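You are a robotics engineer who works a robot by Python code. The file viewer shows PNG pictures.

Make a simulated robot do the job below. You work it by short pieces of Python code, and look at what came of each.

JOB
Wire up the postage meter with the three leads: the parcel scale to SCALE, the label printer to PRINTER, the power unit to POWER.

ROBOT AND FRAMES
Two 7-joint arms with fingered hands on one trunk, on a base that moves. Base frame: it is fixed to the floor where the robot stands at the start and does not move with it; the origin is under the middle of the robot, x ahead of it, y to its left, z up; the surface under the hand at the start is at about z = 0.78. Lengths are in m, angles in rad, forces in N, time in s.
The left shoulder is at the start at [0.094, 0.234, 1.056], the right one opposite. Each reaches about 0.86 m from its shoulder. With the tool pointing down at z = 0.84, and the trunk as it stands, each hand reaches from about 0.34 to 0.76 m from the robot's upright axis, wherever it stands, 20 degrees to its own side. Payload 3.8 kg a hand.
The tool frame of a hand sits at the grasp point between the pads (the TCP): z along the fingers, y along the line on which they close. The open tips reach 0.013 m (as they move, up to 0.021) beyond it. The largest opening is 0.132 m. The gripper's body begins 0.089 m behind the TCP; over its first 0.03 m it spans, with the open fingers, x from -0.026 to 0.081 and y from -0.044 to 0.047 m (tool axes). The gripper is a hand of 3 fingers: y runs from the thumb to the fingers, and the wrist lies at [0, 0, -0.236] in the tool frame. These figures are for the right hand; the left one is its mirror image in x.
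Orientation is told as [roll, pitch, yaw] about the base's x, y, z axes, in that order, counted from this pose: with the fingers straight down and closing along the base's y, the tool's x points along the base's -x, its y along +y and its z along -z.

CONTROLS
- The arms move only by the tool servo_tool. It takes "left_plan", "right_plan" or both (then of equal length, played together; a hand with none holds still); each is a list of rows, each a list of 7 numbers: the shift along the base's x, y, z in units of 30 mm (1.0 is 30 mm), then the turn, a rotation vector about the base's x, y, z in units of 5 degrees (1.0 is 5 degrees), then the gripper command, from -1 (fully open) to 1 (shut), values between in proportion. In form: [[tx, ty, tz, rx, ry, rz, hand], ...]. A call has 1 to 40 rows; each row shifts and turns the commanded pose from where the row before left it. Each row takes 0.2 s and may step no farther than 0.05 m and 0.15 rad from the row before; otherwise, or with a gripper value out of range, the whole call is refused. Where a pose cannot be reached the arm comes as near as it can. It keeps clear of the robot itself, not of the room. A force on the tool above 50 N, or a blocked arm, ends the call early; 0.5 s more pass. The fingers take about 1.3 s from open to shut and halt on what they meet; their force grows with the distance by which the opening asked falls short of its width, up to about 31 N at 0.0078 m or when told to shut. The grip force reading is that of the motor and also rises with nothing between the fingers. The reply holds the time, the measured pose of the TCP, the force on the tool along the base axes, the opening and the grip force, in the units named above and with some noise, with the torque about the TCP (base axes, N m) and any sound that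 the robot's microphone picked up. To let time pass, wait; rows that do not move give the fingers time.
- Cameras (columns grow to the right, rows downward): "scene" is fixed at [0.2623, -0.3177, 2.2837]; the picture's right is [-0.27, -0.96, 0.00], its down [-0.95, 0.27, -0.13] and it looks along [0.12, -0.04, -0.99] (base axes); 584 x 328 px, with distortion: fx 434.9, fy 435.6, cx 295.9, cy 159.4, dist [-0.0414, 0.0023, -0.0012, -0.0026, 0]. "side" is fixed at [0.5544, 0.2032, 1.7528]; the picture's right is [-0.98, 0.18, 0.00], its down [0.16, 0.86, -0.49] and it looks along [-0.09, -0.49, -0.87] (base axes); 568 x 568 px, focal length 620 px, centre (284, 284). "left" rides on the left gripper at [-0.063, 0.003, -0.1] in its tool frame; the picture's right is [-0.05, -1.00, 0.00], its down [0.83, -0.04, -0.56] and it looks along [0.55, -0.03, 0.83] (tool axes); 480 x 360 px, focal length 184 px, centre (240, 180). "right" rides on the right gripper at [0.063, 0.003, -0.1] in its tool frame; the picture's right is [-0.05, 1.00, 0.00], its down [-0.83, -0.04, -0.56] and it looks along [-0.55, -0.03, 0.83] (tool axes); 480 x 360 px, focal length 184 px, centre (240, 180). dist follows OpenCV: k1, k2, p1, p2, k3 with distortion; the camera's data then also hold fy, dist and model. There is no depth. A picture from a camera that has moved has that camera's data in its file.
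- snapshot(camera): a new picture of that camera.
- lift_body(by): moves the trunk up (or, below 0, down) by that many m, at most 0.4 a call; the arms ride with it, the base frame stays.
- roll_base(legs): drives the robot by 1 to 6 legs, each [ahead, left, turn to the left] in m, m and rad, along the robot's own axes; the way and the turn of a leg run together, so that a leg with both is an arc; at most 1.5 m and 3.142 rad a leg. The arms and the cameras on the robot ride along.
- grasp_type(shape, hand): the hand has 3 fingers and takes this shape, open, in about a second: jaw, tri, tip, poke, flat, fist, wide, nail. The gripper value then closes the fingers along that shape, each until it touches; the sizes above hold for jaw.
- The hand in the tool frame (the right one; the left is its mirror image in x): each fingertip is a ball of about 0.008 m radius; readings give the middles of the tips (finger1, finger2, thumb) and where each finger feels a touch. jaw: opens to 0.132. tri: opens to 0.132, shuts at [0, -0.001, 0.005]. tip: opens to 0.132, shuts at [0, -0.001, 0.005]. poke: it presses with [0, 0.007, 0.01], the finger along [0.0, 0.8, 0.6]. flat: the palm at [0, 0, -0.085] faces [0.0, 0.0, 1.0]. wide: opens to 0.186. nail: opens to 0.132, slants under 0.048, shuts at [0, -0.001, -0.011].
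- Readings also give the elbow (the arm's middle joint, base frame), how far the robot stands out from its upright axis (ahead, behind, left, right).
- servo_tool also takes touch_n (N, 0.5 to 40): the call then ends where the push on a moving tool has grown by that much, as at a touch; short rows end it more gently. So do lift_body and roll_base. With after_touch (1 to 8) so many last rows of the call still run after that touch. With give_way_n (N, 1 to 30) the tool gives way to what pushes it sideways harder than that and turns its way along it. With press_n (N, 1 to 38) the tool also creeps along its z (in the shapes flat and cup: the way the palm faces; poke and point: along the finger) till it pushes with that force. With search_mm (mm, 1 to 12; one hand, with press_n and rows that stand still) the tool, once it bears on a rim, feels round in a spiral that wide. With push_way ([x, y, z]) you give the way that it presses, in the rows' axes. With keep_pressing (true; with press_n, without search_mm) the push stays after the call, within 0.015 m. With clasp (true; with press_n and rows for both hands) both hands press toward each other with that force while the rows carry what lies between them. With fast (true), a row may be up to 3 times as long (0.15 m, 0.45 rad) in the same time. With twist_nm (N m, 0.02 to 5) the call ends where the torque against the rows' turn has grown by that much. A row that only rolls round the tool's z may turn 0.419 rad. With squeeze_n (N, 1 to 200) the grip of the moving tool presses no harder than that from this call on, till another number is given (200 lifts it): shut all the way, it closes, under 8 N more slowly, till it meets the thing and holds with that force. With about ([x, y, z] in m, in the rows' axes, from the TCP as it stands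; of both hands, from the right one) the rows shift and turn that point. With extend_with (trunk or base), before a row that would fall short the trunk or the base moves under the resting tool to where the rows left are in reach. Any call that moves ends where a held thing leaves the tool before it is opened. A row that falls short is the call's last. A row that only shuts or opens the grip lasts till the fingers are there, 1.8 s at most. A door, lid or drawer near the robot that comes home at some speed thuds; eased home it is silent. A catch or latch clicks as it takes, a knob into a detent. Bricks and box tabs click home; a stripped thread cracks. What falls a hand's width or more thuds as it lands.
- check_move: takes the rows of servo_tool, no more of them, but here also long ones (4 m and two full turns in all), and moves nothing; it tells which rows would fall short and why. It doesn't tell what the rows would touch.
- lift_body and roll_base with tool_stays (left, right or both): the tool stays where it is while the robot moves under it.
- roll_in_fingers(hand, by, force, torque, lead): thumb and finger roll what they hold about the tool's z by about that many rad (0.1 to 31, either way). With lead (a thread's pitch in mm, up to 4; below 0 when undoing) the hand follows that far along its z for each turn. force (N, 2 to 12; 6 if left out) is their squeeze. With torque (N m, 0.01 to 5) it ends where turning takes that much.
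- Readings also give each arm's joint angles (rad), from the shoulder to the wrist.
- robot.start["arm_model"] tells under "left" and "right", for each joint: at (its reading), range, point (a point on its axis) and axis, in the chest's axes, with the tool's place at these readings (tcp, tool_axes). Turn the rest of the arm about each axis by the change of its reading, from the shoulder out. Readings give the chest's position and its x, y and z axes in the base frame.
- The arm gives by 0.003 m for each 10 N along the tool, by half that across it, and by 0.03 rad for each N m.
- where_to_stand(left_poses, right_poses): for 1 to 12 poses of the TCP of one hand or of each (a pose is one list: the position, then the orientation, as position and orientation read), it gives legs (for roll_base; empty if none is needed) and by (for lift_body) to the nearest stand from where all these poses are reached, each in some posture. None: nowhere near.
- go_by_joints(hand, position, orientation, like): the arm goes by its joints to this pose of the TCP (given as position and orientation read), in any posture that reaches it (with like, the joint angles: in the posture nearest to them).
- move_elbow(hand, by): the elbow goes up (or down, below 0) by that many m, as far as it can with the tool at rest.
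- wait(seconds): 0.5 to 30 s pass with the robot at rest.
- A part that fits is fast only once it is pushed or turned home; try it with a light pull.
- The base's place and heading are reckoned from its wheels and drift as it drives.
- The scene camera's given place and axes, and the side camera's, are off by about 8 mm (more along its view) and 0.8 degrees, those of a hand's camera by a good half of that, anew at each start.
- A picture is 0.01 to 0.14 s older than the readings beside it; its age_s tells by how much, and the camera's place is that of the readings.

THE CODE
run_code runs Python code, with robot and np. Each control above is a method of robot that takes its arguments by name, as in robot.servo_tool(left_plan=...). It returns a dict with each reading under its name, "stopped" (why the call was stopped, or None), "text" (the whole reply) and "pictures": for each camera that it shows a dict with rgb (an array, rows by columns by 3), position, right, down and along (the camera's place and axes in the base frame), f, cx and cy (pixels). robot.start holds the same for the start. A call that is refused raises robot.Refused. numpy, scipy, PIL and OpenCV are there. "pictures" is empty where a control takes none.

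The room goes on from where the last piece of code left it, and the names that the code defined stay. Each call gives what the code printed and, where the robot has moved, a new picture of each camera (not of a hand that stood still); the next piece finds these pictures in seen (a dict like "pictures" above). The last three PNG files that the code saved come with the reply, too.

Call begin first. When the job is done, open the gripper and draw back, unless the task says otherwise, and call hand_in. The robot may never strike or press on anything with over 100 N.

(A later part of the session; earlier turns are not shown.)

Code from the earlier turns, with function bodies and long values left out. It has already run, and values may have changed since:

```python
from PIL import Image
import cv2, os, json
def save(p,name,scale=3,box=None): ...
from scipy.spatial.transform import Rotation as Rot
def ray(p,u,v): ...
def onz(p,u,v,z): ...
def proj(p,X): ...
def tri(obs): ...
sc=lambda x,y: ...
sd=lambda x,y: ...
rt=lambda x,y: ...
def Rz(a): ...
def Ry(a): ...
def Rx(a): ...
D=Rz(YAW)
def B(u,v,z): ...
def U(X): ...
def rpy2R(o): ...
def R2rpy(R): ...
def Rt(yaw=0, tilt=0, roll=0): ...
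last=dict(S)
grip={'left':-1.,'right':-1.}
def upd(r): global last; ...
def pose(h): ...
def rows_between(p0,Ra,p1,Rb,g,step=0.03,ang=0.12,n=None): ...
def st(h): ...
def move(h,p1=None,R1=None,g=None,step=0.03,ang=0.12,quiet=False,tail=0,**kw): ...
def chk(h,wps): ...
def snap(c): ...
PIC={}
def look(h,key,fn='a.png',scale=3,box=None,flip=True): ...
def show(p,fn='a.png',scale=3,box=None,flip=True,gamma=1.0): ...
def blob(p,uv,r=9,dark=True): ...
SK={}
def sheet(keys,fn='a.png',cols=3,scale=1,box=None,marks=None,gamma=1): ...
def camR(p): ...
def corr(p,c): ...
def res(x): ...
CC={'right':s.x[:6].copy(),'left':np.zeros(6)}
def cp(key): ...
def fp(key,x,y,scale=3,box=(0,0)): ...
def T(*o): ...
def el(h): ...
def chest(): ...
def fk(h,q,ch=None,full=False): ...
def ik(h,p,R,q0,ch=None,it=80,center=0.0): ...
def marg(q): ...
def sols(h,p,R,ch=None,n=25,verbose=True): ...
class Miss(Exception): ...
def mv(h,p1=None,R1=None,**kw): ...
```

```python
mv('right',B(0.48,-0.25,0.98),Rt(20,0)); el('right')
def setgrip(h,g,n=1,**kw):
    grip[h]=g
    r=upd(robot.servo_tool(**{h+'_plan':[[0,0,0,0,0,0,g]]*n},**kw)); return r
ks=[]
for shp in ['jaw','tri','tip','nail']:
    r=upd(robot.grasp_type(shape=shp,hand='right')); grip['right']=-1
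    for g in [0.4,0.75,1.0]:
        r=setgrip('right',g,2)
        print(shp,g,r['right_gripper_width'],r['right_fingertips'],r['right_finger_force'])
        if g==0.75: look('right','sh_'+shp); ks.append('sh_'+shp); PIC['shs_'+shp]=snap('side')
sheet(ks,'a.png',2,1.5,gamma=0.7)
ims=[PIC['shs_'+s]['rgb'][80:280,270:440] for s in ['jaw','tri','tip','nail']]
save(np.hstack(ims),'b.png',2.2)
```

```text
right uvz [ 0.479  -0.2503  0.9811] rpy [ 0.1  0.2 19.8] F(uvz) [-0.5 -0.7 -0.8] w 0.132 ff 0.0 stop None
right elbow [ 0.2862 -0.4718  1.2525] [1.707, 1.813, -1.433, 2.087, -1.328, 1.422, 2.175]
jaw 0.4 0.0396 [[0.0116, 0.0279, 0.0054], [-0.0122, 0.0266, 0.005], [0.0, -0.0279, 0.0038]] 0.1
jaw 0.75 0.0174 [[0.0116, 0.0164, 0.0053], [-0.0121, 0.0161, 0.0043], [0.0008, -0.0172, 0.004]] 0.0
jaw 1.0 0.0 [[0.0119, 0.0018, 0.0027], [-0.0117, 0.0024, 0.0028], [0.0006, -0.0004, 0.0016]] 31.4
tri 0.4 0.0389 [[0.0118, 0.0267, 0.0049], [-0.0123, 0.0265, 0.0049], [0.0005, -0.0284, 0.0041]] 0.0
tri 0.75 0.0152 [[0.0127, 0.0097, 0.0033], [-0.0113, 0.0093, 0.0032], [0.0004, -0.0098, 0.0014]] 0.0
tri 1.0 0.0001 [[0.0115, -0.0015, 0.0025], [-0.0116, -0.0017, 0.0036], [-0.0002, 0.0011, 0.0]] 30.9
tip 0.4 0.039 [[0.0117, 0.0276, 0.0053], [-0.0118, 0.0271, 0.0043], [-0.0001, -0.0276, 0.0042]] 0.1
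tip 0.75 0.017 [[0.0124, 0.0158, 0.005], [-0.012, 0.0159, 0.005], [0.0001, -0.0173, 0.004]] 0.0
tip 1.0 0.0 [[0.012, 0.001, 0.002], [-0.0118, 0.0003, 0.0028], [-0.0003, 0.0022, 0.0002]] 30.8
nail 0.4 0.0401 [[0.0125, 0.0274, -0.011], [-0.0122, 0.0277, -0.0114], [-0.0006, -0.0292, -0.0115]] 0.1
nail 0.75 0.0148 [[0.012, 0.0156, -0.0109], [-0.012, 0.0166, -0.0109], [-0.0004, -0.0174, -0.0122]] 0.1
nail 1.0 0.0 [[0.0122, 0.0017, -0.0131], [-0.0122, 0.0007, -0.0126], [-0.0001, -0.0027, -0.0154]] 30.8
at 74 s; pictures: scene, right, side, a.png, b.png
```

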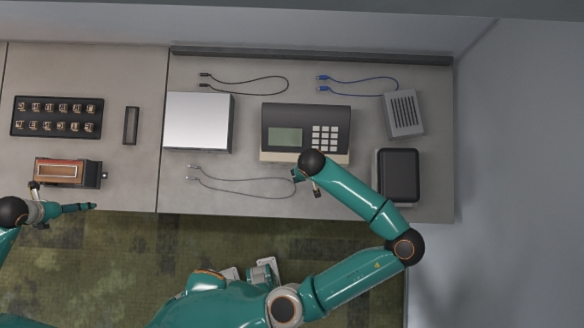

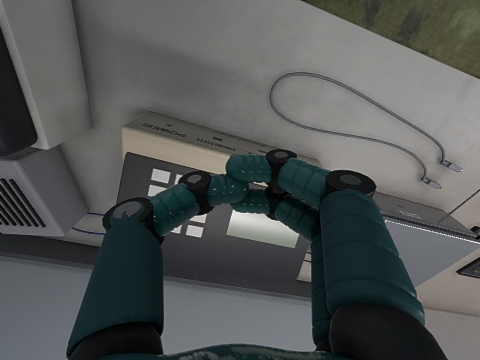

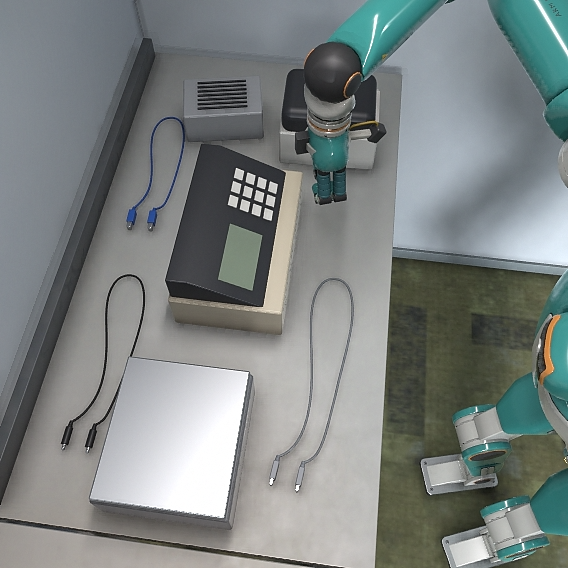

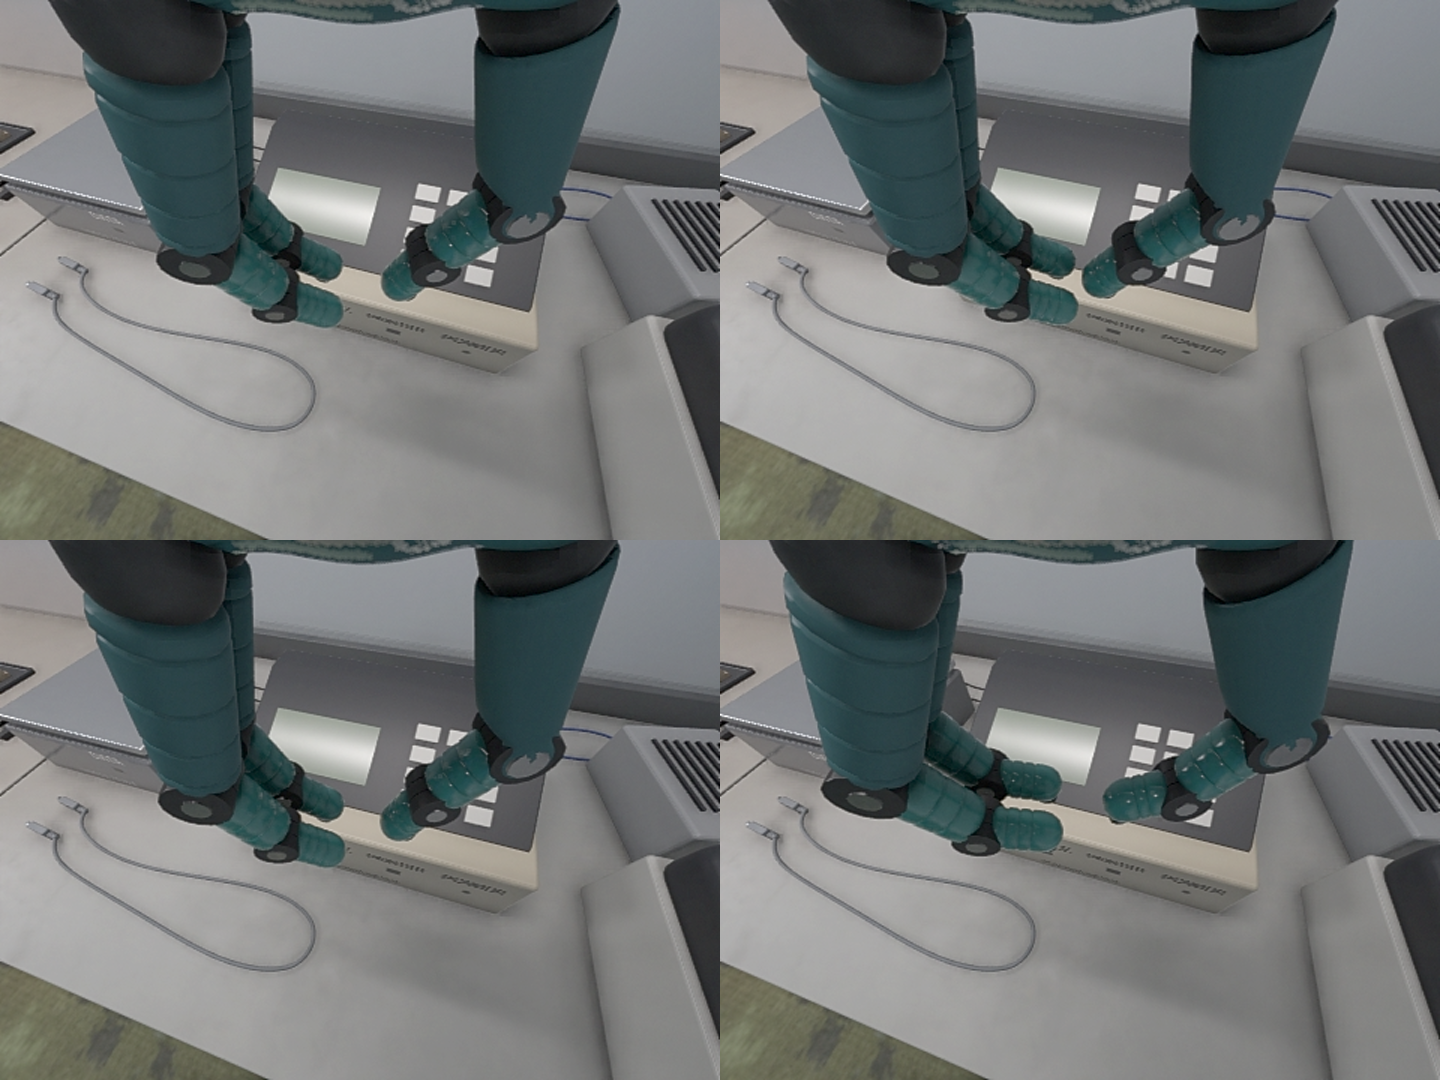

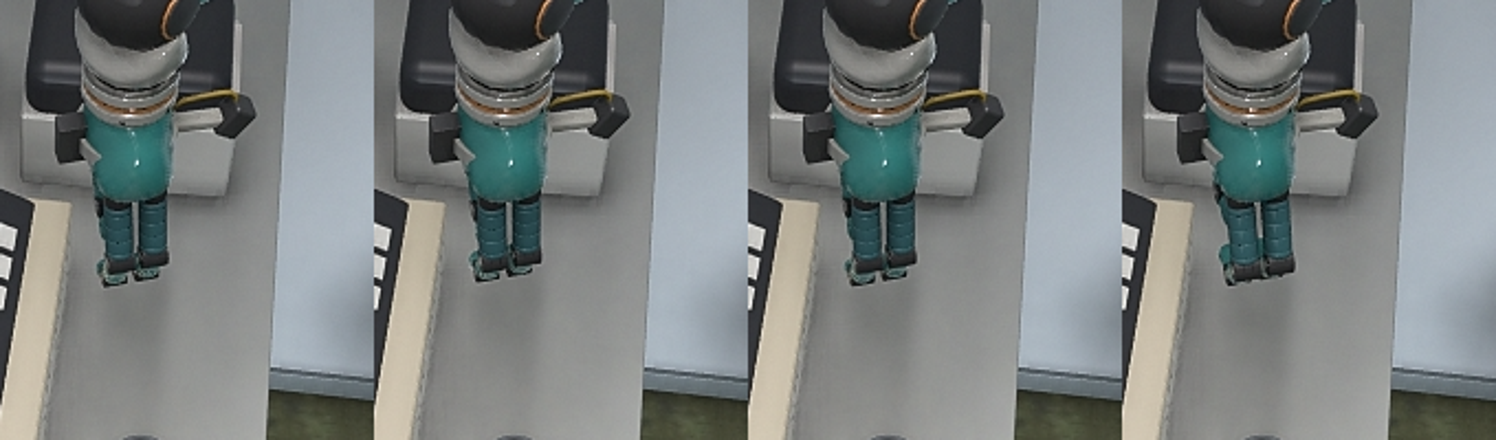

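```python
r=upd(robot.grasp_type(shape='jaw',hand='right')); grip['right']=-1
mv('right',B(0.50,-0.22,1.04),Rt(30,15)); el('right')
pt,Rg=B(0.50,0.0,1.02),Rt(45,15)
o=sols('right',pt,Rg)
cand=[q for q,pts in o if q[5]<0 and q[2]<0]
print(cand[0])
try:
    r=upd(robot.go_by_joints(hand='right',position=list(map(float,pt)),orientation=list(map(float,R2rpy(Rg))),like=list(map(float,cand[0])))); st('right'); el('right')
except robot.Refused as e: print('refused',e)
```

```text
right uvz [ 0.5004 -0.2188  1.0406] rpy [ -0.2 -15.   30.1] F(uvz) [ 0.6  0.6 -0.6] w 0.1318 ff 0.0 stop None
right elbow [ 0.2603 -0.4843  1.264 ] [1.77, 1.892, -1.321, 2.169, -1.353, 1.321, 2.056]
   [ 1.88  1.25 -1.34  2.02  1.66 -1.34 -0.84] margin 0.49 elbow [ 0.41 -0.34  1.25]
   [ 1.94  1.25 -1.42  2.02 -1.46  1.3   2.3 ] margin 0.49 elbow [ 0.4  -0.34  1.26]
[ 1.8773  1.2471 -1.3405  2.0204  1.6586 -1.3381 -0.8357]
right uvz [ 0.4991 -0.0008  1.0195] rpy [ -0.1 -15.   44.9] F(uvz) [0.3 0.5 0.4] w 0.1318 ff 0.1 stop None
right elbow [ 0.4085 -0.3362  1.2473] [1.843, 1.237, -1.302, 2.021, 1.644, -1.36, -0.826]
at 82 s; pictures: scene, right, side
```

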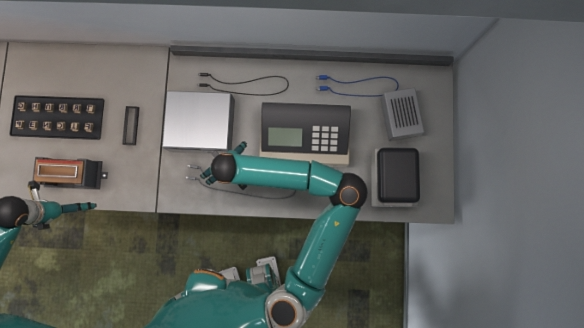

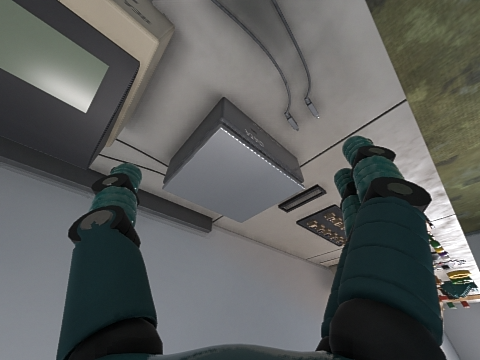

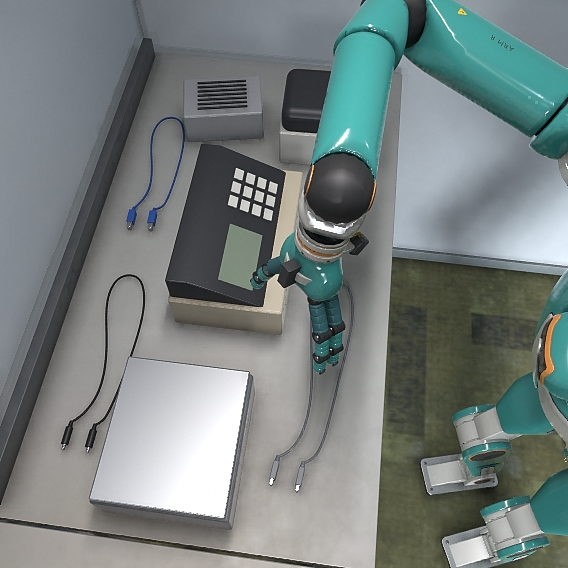

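```python
allk=[k for k in PIC if PIC[k].get('tcp') is not None]
off=np.array([(PIC[k]['tcp'][1].T@(PIC[k]['position']-PIC[k]['tcp'][0])) for k in allk]); print(len(allk),off.mean(0),off.std(0))
CT={'right':(off.mean(0),Rot.from_matrix([PIC[k]['tcp'][1].T@camR(PIC[k]) for k in allk]).mean().as_matrix())}
def tcp_from(p,h='right'):
    t,Rc=CT[h]; R=camR(p)@Rc.T; R=Rot.from_matrix(R).as_matrix(); return np.array(p['position'])-R@t,R
def toolcam(p,h='right'):
    q=dict(p); t,Rc=CT[h]; q['position']=t; q['right'],q['down'],q['along']=Rc.T; return corr(q,CC[h])
def onplane(p,u,v,n,d):
    o,r=ray(p,u,v); n=np.array(n,float); return o+r*(d-o@n)/(r@n)
tc=toolcam(PIC['sh_jaw'])
for n,(x,y,px) in dict(thumb_dip=(437,268,0.010),thumb_pip=(530,220,0.012),f1_dip=(275,313,0.022),f1_pip=(195,268,0.024),thumb_tip=(398,284,0.0),f1tip=(325,311,0.012),f2tip=(325,264,-0.012)).items():
    print(n,onplane(tc,480-x/1.5,360-y/1.5,[1,0,0],px))
def boxpts(c,R,dims):
    s=np.array([[i,j,k] for i in(-.5,.5) for j in(-.5,.5) for k in(-.5,.5)])*dims
    return c+s@R.T
EDG=[(0,1),(0,2),(0,4),(1,3),(1,5),(2,3),(2,6),(3,7),(4,5),(4,6),(5,7),(6,7)]
# plug frame: origin at middle of the body's front face, x to the tip, y wide, z thin
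PL={'grey':dict(body=(0.027,0.0165,0.0095),tip=(0.010,0.012,0.0045),rel=(0.010,0.006,0.006))}
def plugboxes(kind,o,R):
    m=PL[kind]; L=m['body'][0]
    return [boxpts(o+R@[-L/2,0,0],R,np.array(m['body'])),boxpts(o+R@[m['tip'][0]/2,0,0],R,np.array(m['tip'])),boxpts(o+R@[-L-m['rel'][0]/2,0,0],R,np.array(m['rel']))]
def overlay(p,boxes,center=None,half=45,scale=8,gamma=0.7,pts=None,flip=True):
    a=p['rgb']; H,W=a.shape[:2]
    if flip:a=a[::-1,::-1]
    f=lambda X:(np.array([W,H])-proj(p,X)) if flip else proj(p,X)
    c=f(center if center is not None else np.vstack(boxes).mean(0))[0]
    x0=int(np.clip(c[0]-half,0,W-2*half)); y0=int(np.clip(c[1]-half,0,H-2*half))
    a=(255*(a[y0:y0+2*half,x0:x0+2*half]/255.)**gamma).astype(np.uint8)
    a=cv2.resize(np.ascontiguousarray(a),None,fx=scale,fy=scale,interpolation=cv2.INTER_CUBIC)
    for b in boxes:
        uv=(f(b)-[x0,y0])*scale-0.5
        for i,j in EDG: cv2.line(a,tuple((uv[i]*16).astype(int)),tuple((uv[j]*16).astype(int)),(255,60,0),1,cv2.LINE_AA,4)
    if pts is not None:
        for q in (f(np.array(pts))-[x0,y0])*scale-0.5: cv2.circle(a,tuple((q*16).astype(int)),32,(0,255,0),-1,cv2.LINE_AA,4)
    return a,(x0,y0)
def grid(ims,fn='a.png',cols=3):
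    ims=list(ims)
    while len(ims)%cols and len(ims)>cols: ims.append(ims[0]*0)
    Image.fromarray(np.vstack([np.hstack(ims[i:i+cols]) for i in range(0,len(ims),cols)])).save(fn)
def Rp(yaw,roll=0,pitch=0): return D@Rz(np.radians(yaw))@Ry(np.radians(pitch))@Rx(np.radians(roll))
a=T(('s2',452,650,5,(120,120)),('s3',353,559,5,(120,100)),('s1',563,917))
b=T(('s2',651,664,5,(120,120)),('s3',560,565,5,(120,100)),('s1',706,925))
c=T(('s2',384,640,5,(120,120)),('s3',292,551,5,(120,100)),('s1',524,912))
Gn=(B(0.4680,0.1622,0.7853),Rp(84,90)); Gf=(B(0.508,0.1602,0.7853),Rp(85,90))
grid([overlay(cp(k),plugboxes('grey',*G),half=40,scale=6)[0] for G in (Gn,Gf) for k in('s1','s2','s3')])
```

```text
23 [ 0.063   0.0035 -0.1004] [0.001  0.0008 0.0008]
thumb_dip [ 0.01   -0.0252 -0.0198]
thumb_pip [ 0.012  -0.0449 -0.0449]
f1_dip [ 0.022   0.0317 -0.0144]
f1_pip [ 0.024   0.0426 -0.0457]
thumb_tip [ 0.     -0.0156  0.0073]
f1tip [0.012  0.0172 0.0068]
f2tip [-0.012   0.0176  0.0062]
[0.4652 0.1648 0.7941] [0.0005, 0.0008, 0.0013]
[0.4622 0.1372 0.794 ] [0.0007, 0.001, 0.0007]
[0.4668 0.1735 0.7941] [0.0008, 0.0011, 0.0012]
at 82 s; pictures: a.png
```

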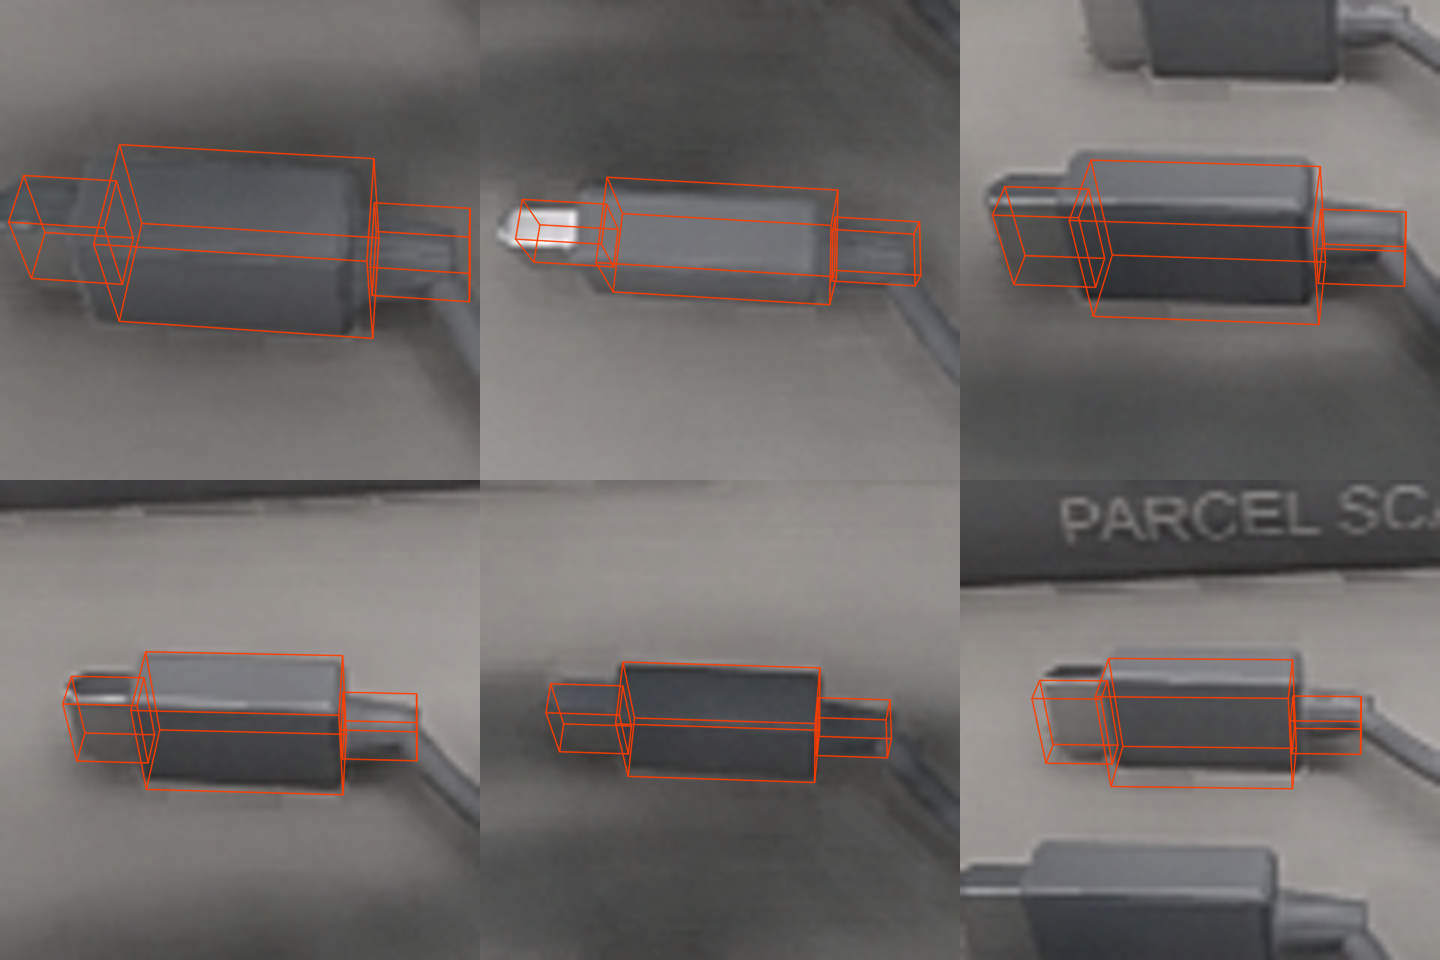

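```python
PL['grey']=dict(body=(0.0275,0.016,0.009),tip=(0.009,0.012,0.0045),rel=(0.010,0.006,0.006))
def look(h,key,n=4,verbose=False):
    ps=[];ts=[];Rs=[];cs=[];Cs=[]
    for i in range(n):
        p=snap(h); t,R=pose(h); ps.append(p['rgb'].astype(np.float32)); ts.append(t);Rs.append(R)
        t2,R2=tcp_from(p,h); cs.append(t2);Cs.append(R2)
    if verbose: print('sd tcp',np.std(ts,0),'sd cam',np.std(cs,0),'diff',np.mean(ts,0)-np.mean(cs,0),'rot',Rot.from_matrix([R@Rs[0].T for R in Rs]).as_rotvec().std(0),Rot.from_matrix([R@Cs[0].T for R in Cs]).as_rotvec().std(0))
    t=np.mean(ts+cs,0); R=Rot.from_matrix(Rs+Cs).mean().as_matrix()
    q=dict(p); q['rgb']=np.mean(ps,0).round().astype(np.uint8); q['position']=t+R@CT[h][0]; q['right'],q['down'],q['along']=(R@CT[h][1]).T
    q['tcp']=(t,R); q['hand']=h; PIC[key]=q
    last[h+'_position']=t; last[h+'_orientation']=R2rpy(R)
    return q
mv('right',B(0.45,0.12,0.90),Rt(84,0),g=0.3); el('right')
mv('right',B(0.455,0.148,0.825),Rt(84,0)); el('right')
look('right','g0',8,True); st('right')
Gn=(B(0.4690,0.1645,0.7875),Rp(84,90)); Gf=(B(0.5085,0.1602,0.7875),Rp(85,90))
grid([overlay(cp('g0'),plugboxes('grey',*Gn)+plugboxes('grey',*Gf),half=90,scale=6)[0]])
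```

```text
right uvz [0.4492 0.1213 0.8999] rpy [ 0.1  0.  83.8] F(uvz) [ 0.6  0.2 -0.3] w 0.0487 ff 7.0 stop None
right elbow [ 0.4441 -0.1738  1.176 ] [1.773, 0.675, -1.414, 1.642, 1.606, -1.429, -1.388]
right uvz [0.4565 0.1485 0.8246] rpy [ 0.1  0.1 84.5] F(uvz) [-0.9 -0.3 -0.7] w 0.0465 ff 0.0 stop None
right elbow [ 0.4375 -0.1402  1.1341] [1.686, 0.536, -1.487, 1.468, 1.517, -1.33, -1.438]
sd tcp [0. 0. 0.] sd cam [0. 0. 0.] diff [ 0.0002 -0.001   0.0002] rot [0. 0. 0.] [0. 0. 0.]
right uvz [0.4563 0.149  0.8245] rpy [ 0.2  0.  84.4] F(uvz) [-0.9 -0.3 -0.7] w 0.0465 ff 0.0 stop None
at 85 s; pictures: scene, right, side, a.png
```

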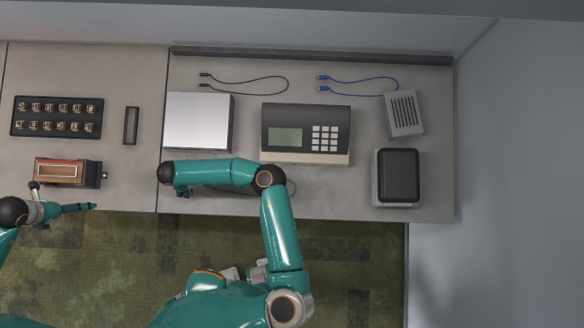

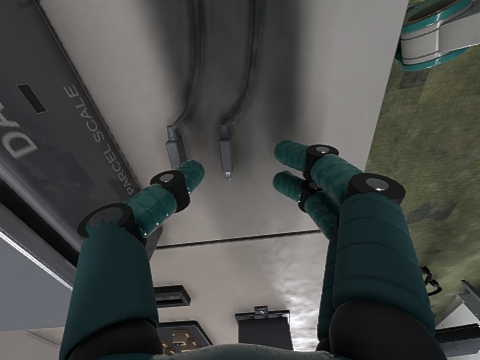

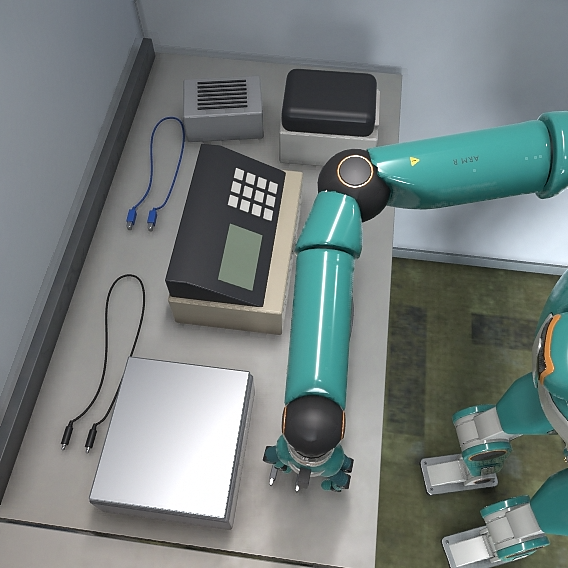

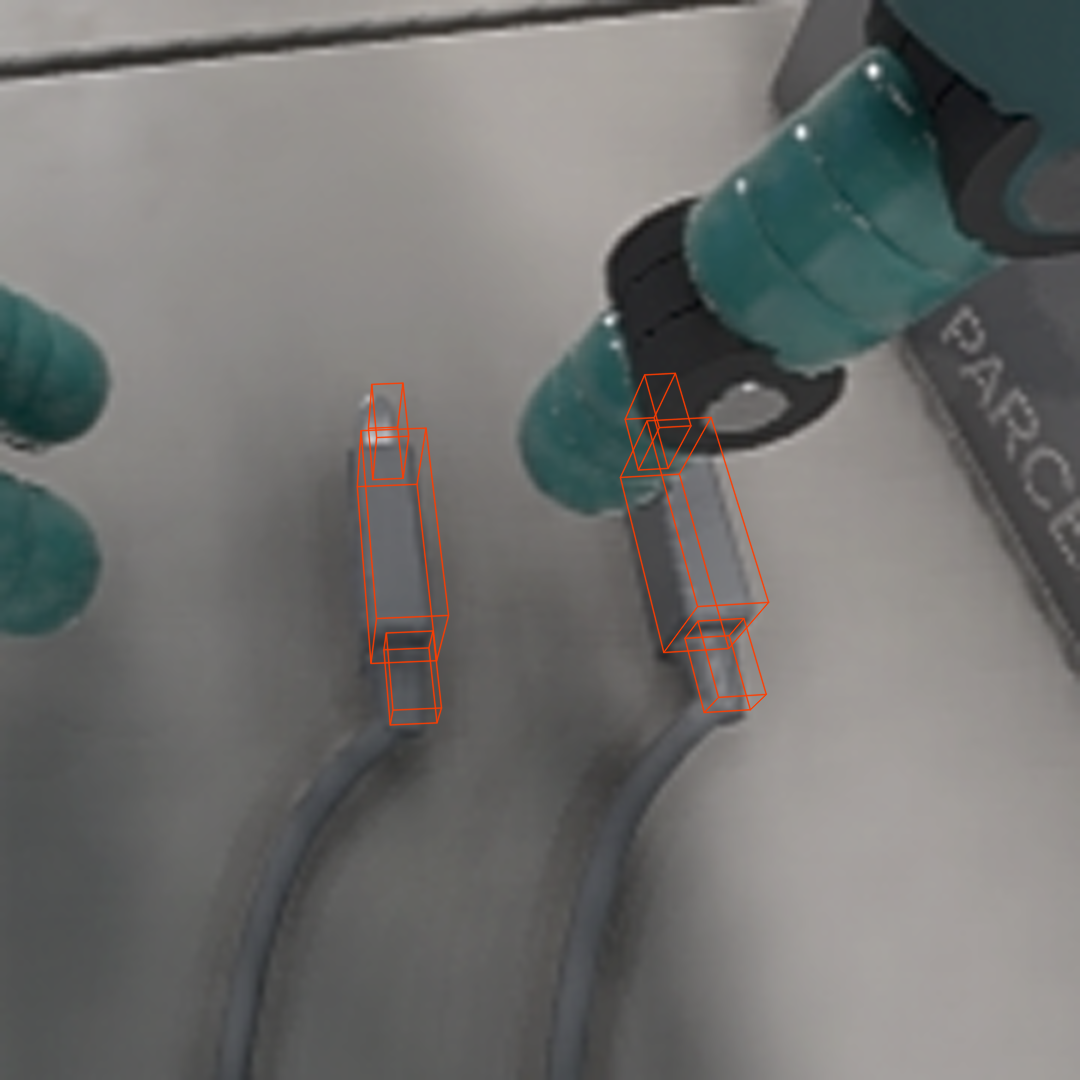

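```python
def look(h,key,n=4,verbose=False):
    ps=[];ts=[];Rs=[];cs=[];Cs=[];Fs=[];tips=[]
    for i in range(n):
        r=upd(robot.wait(seconds=0.5)); Fs.append(r[h+'_ft_force']); tips.append(r[h+'_fingertips'])
        p=snap(h); t,R=pose(h); ps.append(p['rgb'].astype(np.float32)); ts.append(t);Rs.append(R)
        t2,R2=tcp_from(p,h); cs.append(t2);Cs.append(R2)
    if verbose: print('sd tcp',np.std(ts,0),'sd cam',np.std(cs,0),'diff',np.mean(ts,0)-np.mean(cs,0),'rot',Rot.from_matrix([R@Rs[0].T for R in Rs]).as_rotvec().std(0),Rot.from_matrix([R@Cs[0].T for R in Cs]).as_rotvec().std(0))
    t=np.mean(ts+cs,0); R=Rot.from_matrix(Rs+Cs).mean().as_matrix()
    q=dict(p); q['rgb']=np.mean(ps,0).round().astype(np.uint8); q['position']=t+R@CT[h][0]; q['right'],q['down'],q['along']=(R@CT[h][1]).T
    q['tcp']=(t,R); q['hand']=h; q['tips']=np.mean(tips,0); PIC[key]=q
    last[h+'_position']=t; last[h+'_orientation']=R2rpy(R); last[h+'_ft_force']=np.mean(Fs,0); last[h+'_fingertips']=np.mean(tips,0).round(4).tolist()
    return q
def rel(h,d,n=None,rv=(0,0,0),step=0.005,**kw):
    d=np.array(d,float)
    if n is None: n=max(1,int(np.ceil(np.linalg.norm(d)/step-1e-6)),int(np.ceil(np.linalg.norm(rv)/5)))
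    rows=[list(map(float,np.r_[D@d/n/0.03,D@np.array(rv,float)/n/5,grip[h]]))]*n
    return upd(robot.servo_tool(**{h+'_plan':rows},**kw))
look('right','g0',8,True); st('right')
r=rel('right',(0,0,-0.04),step=0.002,touch_n=2); st('right'); print(r['text'])
```

```text
sd tcp [0.0001 0.     0.    ] sd cam [0. 0. 0.] diff [ 0.0002 -0.001   0.0002] rot [0.0003 0.0006 0.    ] [0.     0.0001 0.    ]
right uvz [0.4561 0.1489 0.8248] rpy [ 0.2  0.  84.4] F(uvz) [-0.  -0.3 -0.1] w 0.0465 ff 0.0 stop None
right uvz [0.4575 0.1476 0.7944] rpy [ 0.1  0.1 84.5] F(uvz) [ 0.2 -0.5  0. ] w 0.047 ff 0.0 stop stopped in row 17 (right hand): the force on the tool changed by as much as was asked; the commanded pose now lies on the row's line, as far along as the tool got
clock: 93.4
left_position: [0.4443, 0.2982, 1.0903]
left_orientation: [0.0, -0.001, 0.001]
left_ft_force: [0.3, -0.5, -0.3]
left_wrist_torque: [0.0, 0.01, -0.01]
left_gripper_width: 0.1319
left_finger_force: 0.1
left_shape: jaw
left_fingertips: [[-0.0118, 0.0738, 0.0051], [0.0114, 0.0741, 0.006], [-0.0004, -0.0747, 0.0044]]
left_joint angles: [1.763, 1.442, -1.066, 1.82, -1.265, 1.803, -0.73]
left_elbow: [0.229, 0.4936, 1.2489]
right_position: [0.4807, -0.001, 0.7944]
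right_orientation: [0.001, 0.001, 1.16]
right_ft_force: [0.0, -0.5, 0.0]
right_wrist_torque: [0.0, 0.03, 0.01]
right_gripper_width: 0.047
right_finger_force: 0.0
right_shape: jaw
right_fingertips: [[0.0121, 0.0307, 0.0051], [-0.0127, 0.0308, 0.0061], [0.0004, -0.0319, 0.0042]]
right_joint angles: [1.639, 0.508, -1.506, 1.428, 1.475, -1.293, -1.452]
right_elbow: [0.3694, -0.2658, 1.1123]
right joints allow a turn about the tool's z of: [4.538, -1.571]
trunk travel left (down, up): [-0.451, 0.031]
robot x, y, heading: [0.0011, -0.001, 0.001]
stands out: [0.55, 0.28, 0.561, 0.334]
chest position: [0.0077, 0.0006, 1.1554]
chest axes: [[0.9659, 0.0, -0.259], [0.0, 1.0, 0.0], [0.259, 0.0, 0.9659]]
stopped in row 17 (right hand): the force on the tool changed by as much as was asked; the commanded pose now lies on the row's line, as far along as the tool got
at 93 s; pictures: scene, right, side
```

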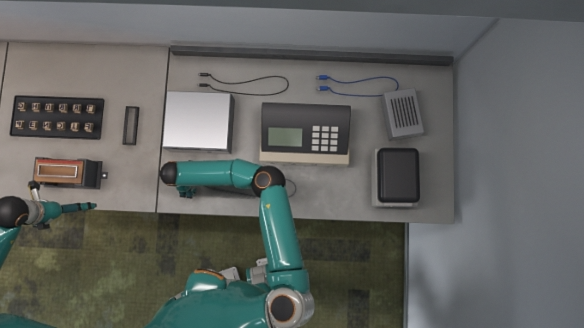

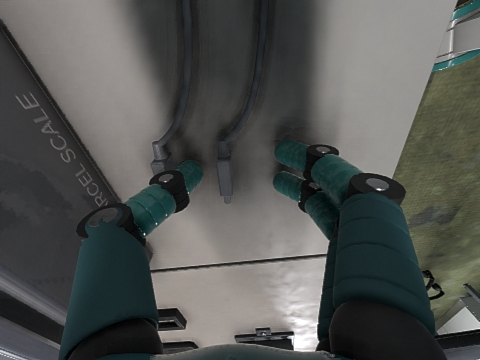

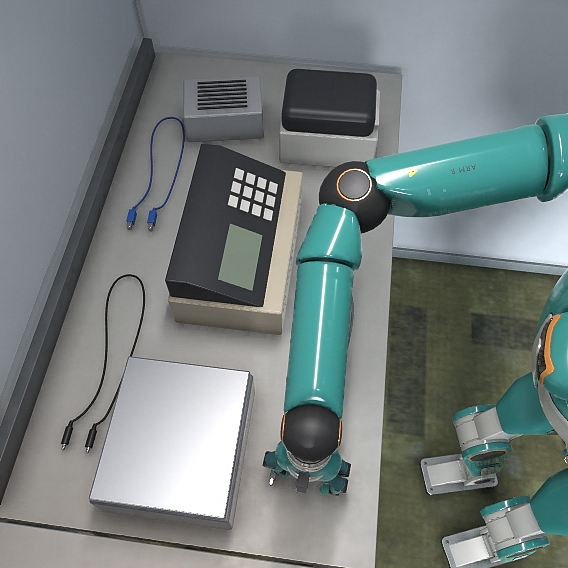

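```python
ax=Rz(np.radians(84.4))@np.array([0,1,0]) # tool y in desk frame (toward robot)
rel('right',(0,0.002,0.008),step=0.004); st('right')
ims=[]
rel('right',ax*0.010,step=0.002); look('right','t0',1); st('right')
rel('right',ax*0.008,step=0.001); look('right','t1',1); st('right')
rel('right',ax*0.006,step=0.001); look('right','t2',1); st('right')
sheet(['t0','t1','t2'],'a.png',3,3,(170,120,330,280),gamma=0.7)
```

```text
right uvz [0.4566 0.1511 0.8023] rpy [ 0.2  0.1 84.5] F(uvz) [-0.7 -0.8 -0.5] w 0.0474 ff 0.1 stop None
right uvz [0.4474 0.1506 0.8027] rpy [ 0.2 -0.  84.5] F(uvz) [-0.7  0.3  0. ] w 0.0474 ff 0.1 stop None
right uvz [0.44   0.1528 0.8033] rpy [ 0.1  0.1 84.4] F(uvz) [ 0.9 -0.2  0.5] w 0.0475 ff 0.1 stop None
right uvz [0.4335 0.153  0.8023] rpy [ 0.1  0.  84.4] F(uvz) [-0.4 -0.9  0.2] w 0.0475 ff 0.0 stop None
at 100 s; pictures: scene, right, side, a.png
```

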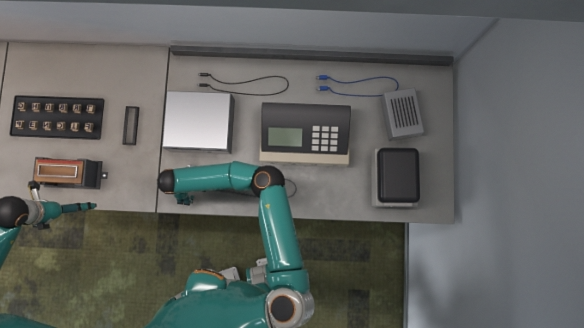

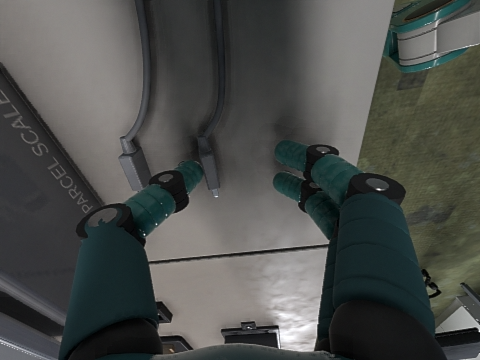

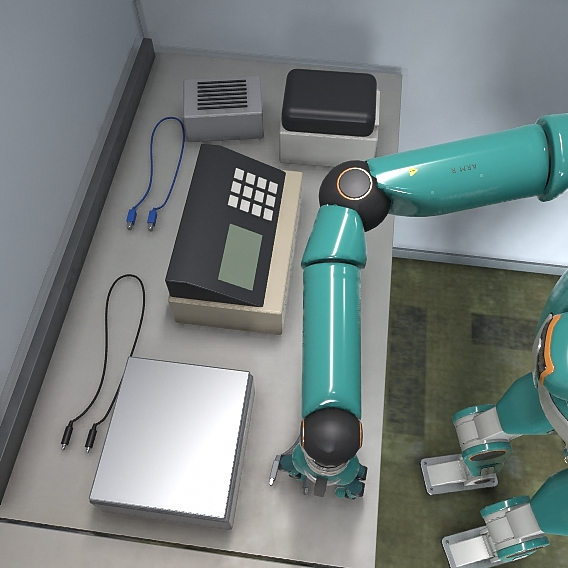

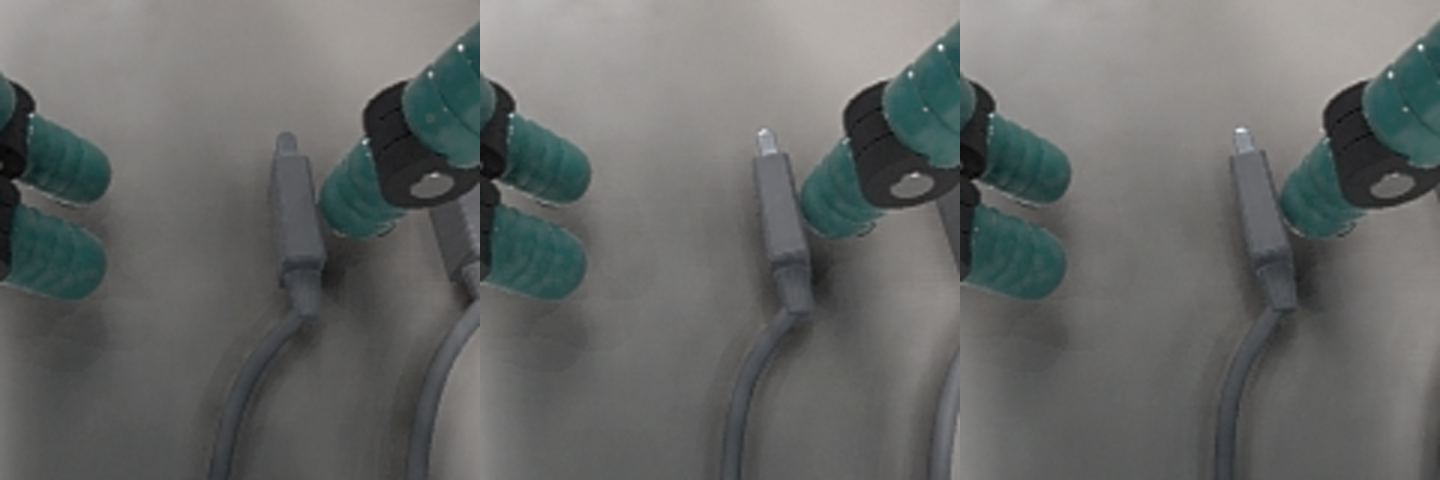

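```python
rel('right',-ax*0.016,step=0.004); rel('right',(0,0,0.002)); look('right','t3',1); st('right')
def zoom(key,box,scale,fn='a.png',gamma=0.7,boxes=(),pts=None,ret=False):
    p=cp(key); a=p['rgb'][::-1,::-1]; H,W=a.shape[:2]
    a=(255*(a[box[1]:box[3],box[0]:box[2]]/255.)**gamma).astype(np.uint8)
    a=cv2.resize(np.ascontiguousarray(a),None,fx=scale,fy=scale,interpolation=cv2.INTER_CUBIC)
    f=lambda X:(np.array([W,H])-proj(p,X)-box[:2])*scale-0.5
    for b in boxes:
        uv=f(b)
        for i,j in EDG: cv2.line(a,tuple((uv[i]*16).astype(int)),tuple((uv[j]*16).astype(int)),(255,60,0),1,cv2.LINE_AA,4)
    if pts is not None:
        for q in f(np.array(pts)): cv2.circle(a,tuple((q*16).astype(int)),40,(0,255,0),-1,cv2.LINE_AA,4)
    if ret: return a
    Image.fromarray(a).save(fn)
zoom('t3',(180,140,300,250),8)
```

```text
right uvz [0.4485 0.1513 0.8038] rpy [ 0.1  0.  84.4] F(uvz) [-0.6  0.  -0.1] w 0.0475 ff 0.1 stop None
at 103 s; pictures: scene, right, side, a.png
```

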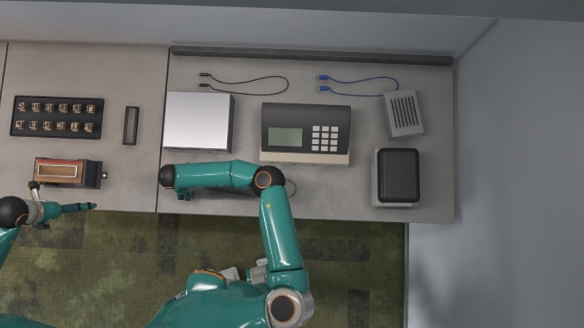

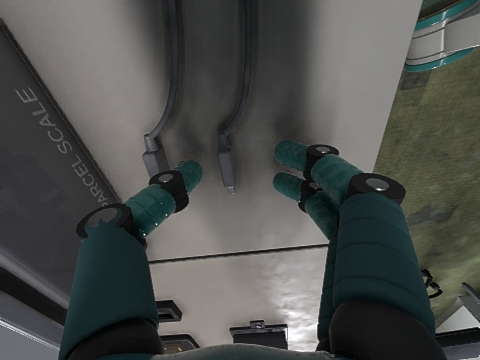

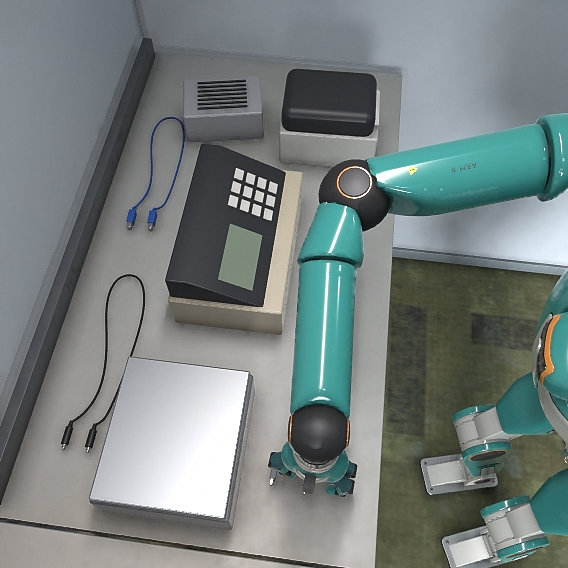

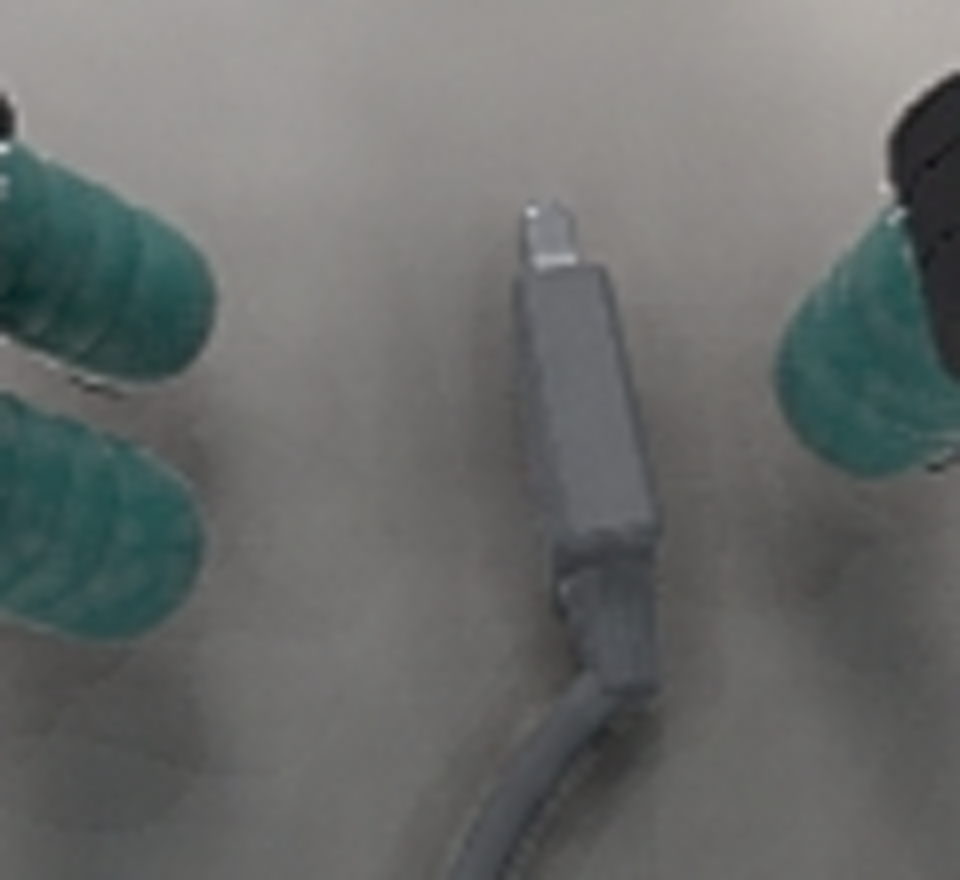

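```python
ZD=0.780
def plug_from_top(key,f,r,scale,box,ztop,zc):
    a=onz(*fp(key,*f,scale,box),ztop); b=onz(*fp(key,*r,scale,box),ztop)
    d=U(a-b); yaw=np.degrees(np.arctan2(d[1],d[0])); o=a.copy(); o[2]=zc
    print('front',U(a),'rear',U(b),'len',np.linalg.norm(d).round(4),'yaw',yaw.round(1)); return o,yaw
o,yaw=plug_from_top('t3',(566,270),(613,537),8,(180,140),0.796,0.788)
d=Rp(yaw)[:,0]
tgt=o-d*0.020; tgt[2]=0.803
mv('right',tgt,Rt(yaw,0),g=0.55,step=0.005)
tgt[2]=0.7945
mv('right',tgt,Rt(yaw,0),step=0.004)
look('right','t4',1)
r=setgrip('right',1.0,2,squeeze_n=12); print(r['text'])
look('right','t5',2); st('right'); print(last['right_fingertips'])
sheet(['t4','t5'],'a.png',2,5,(170,120,310,260),gamma=0.7)
```

```text
front [0.4566 0.1644 0.796 ] rear [0.4557 0.1378 0.796 ] len 0.0266 yaw 88.0
right uvz [0.4544 0.1436 0.8049] rpy [ 0.1  0.1 87.6] F(uvz) [ 0.9 -0.   0.1] w 0.0293 ff 0.1 stop None
right uvz [0.4589 0.1449 0.7939] rpy [ 0.  -0.1 88.1] F(uvz) [-0.9 -0.3  3.7] w 0.0302 ff 0.1 stop None
  OFF by 0.0031 0.003
clock: 106.0
left_position: [0.4442, 0.2982, 1.0903]
left_orientation: [0.0, -0.003, 0.001]
left_ft_force: [0.6, 0.3, 0.6]
left_mean force: [-0.15, 0.38, 0.05]
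left_wrist_torque: [0.01, 0.03, 0.02]
left_gripper_width: 0.1319
left_finger_force: 0.0
left_shape: jaw
left_fingertips: [[-0.0118, 0.0738, 0.0051], [0.0114, 0.0741, 0.006], [-0.0004, -0.0747, 0.0044]]
left_joint angles: [1.763, 1.442, -1.066, 1.82, -1.265, 1.803, -0.73]
left_elbow: [0.229, 0.4936, 1.2489]
right_position: [0.4814, -0.0046, 0.7938]
right_orientation: [-0.004, 0.0, 1.223]
right_ft_force: [0.9, -0.1, 3.9]
right_mean force: [0.39, -0.7, 4.14]
right_wrist_torque: [-0.01, -0.07, 0.01]
right_gripper_width: 0.0128
right_finger_force: 0.0
right_shape: jaw
right_fingertips: [[0.0122, 0.0134, 0.0047], [-0.0122, 0.0154, 0.0051], [0.0002, -0.015, 0.0047]]
right_touch: [-, -, [-0.0002, -0.0164, 0.0147]]
right_joint angles: [1.63, 0.518, -1.496, 1.44, 1.461, -1.299, -1.515]
right_elbow: [0.3689, -0.2698, 1.1121]
right joints allow a turn about the tool's z of: [4.538, -1.396]
trunk travel left (down, up): [-0.451, 0.031]
robot x, y, heading: [0.0011, -0.001, 0.001]
stands out: [0.541, 0.28, 0.561, 0.338]
chest position: [0.0077, 0.0006, 1.1554]
chest axes: [[0.9659, 0.0, -0.2588], [0.0, 1.0, 0.0], [0.2588, 0.0, 0.9659]]
right uvz [0.4594 0.1453 0.7941] rpy [-0.1 -0.  88.1] F(uvz) [ 0.5 -0.8  2.8] w 0.0043 ff 11.8 stop None
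[[0.0119, 0.0094, 0.0051], [-0.0127, 0.0095, 0.0057], [-0.0002, -0.0115, 0.0035]]
at 108 s; pictures: scene, right, side, a.png
```

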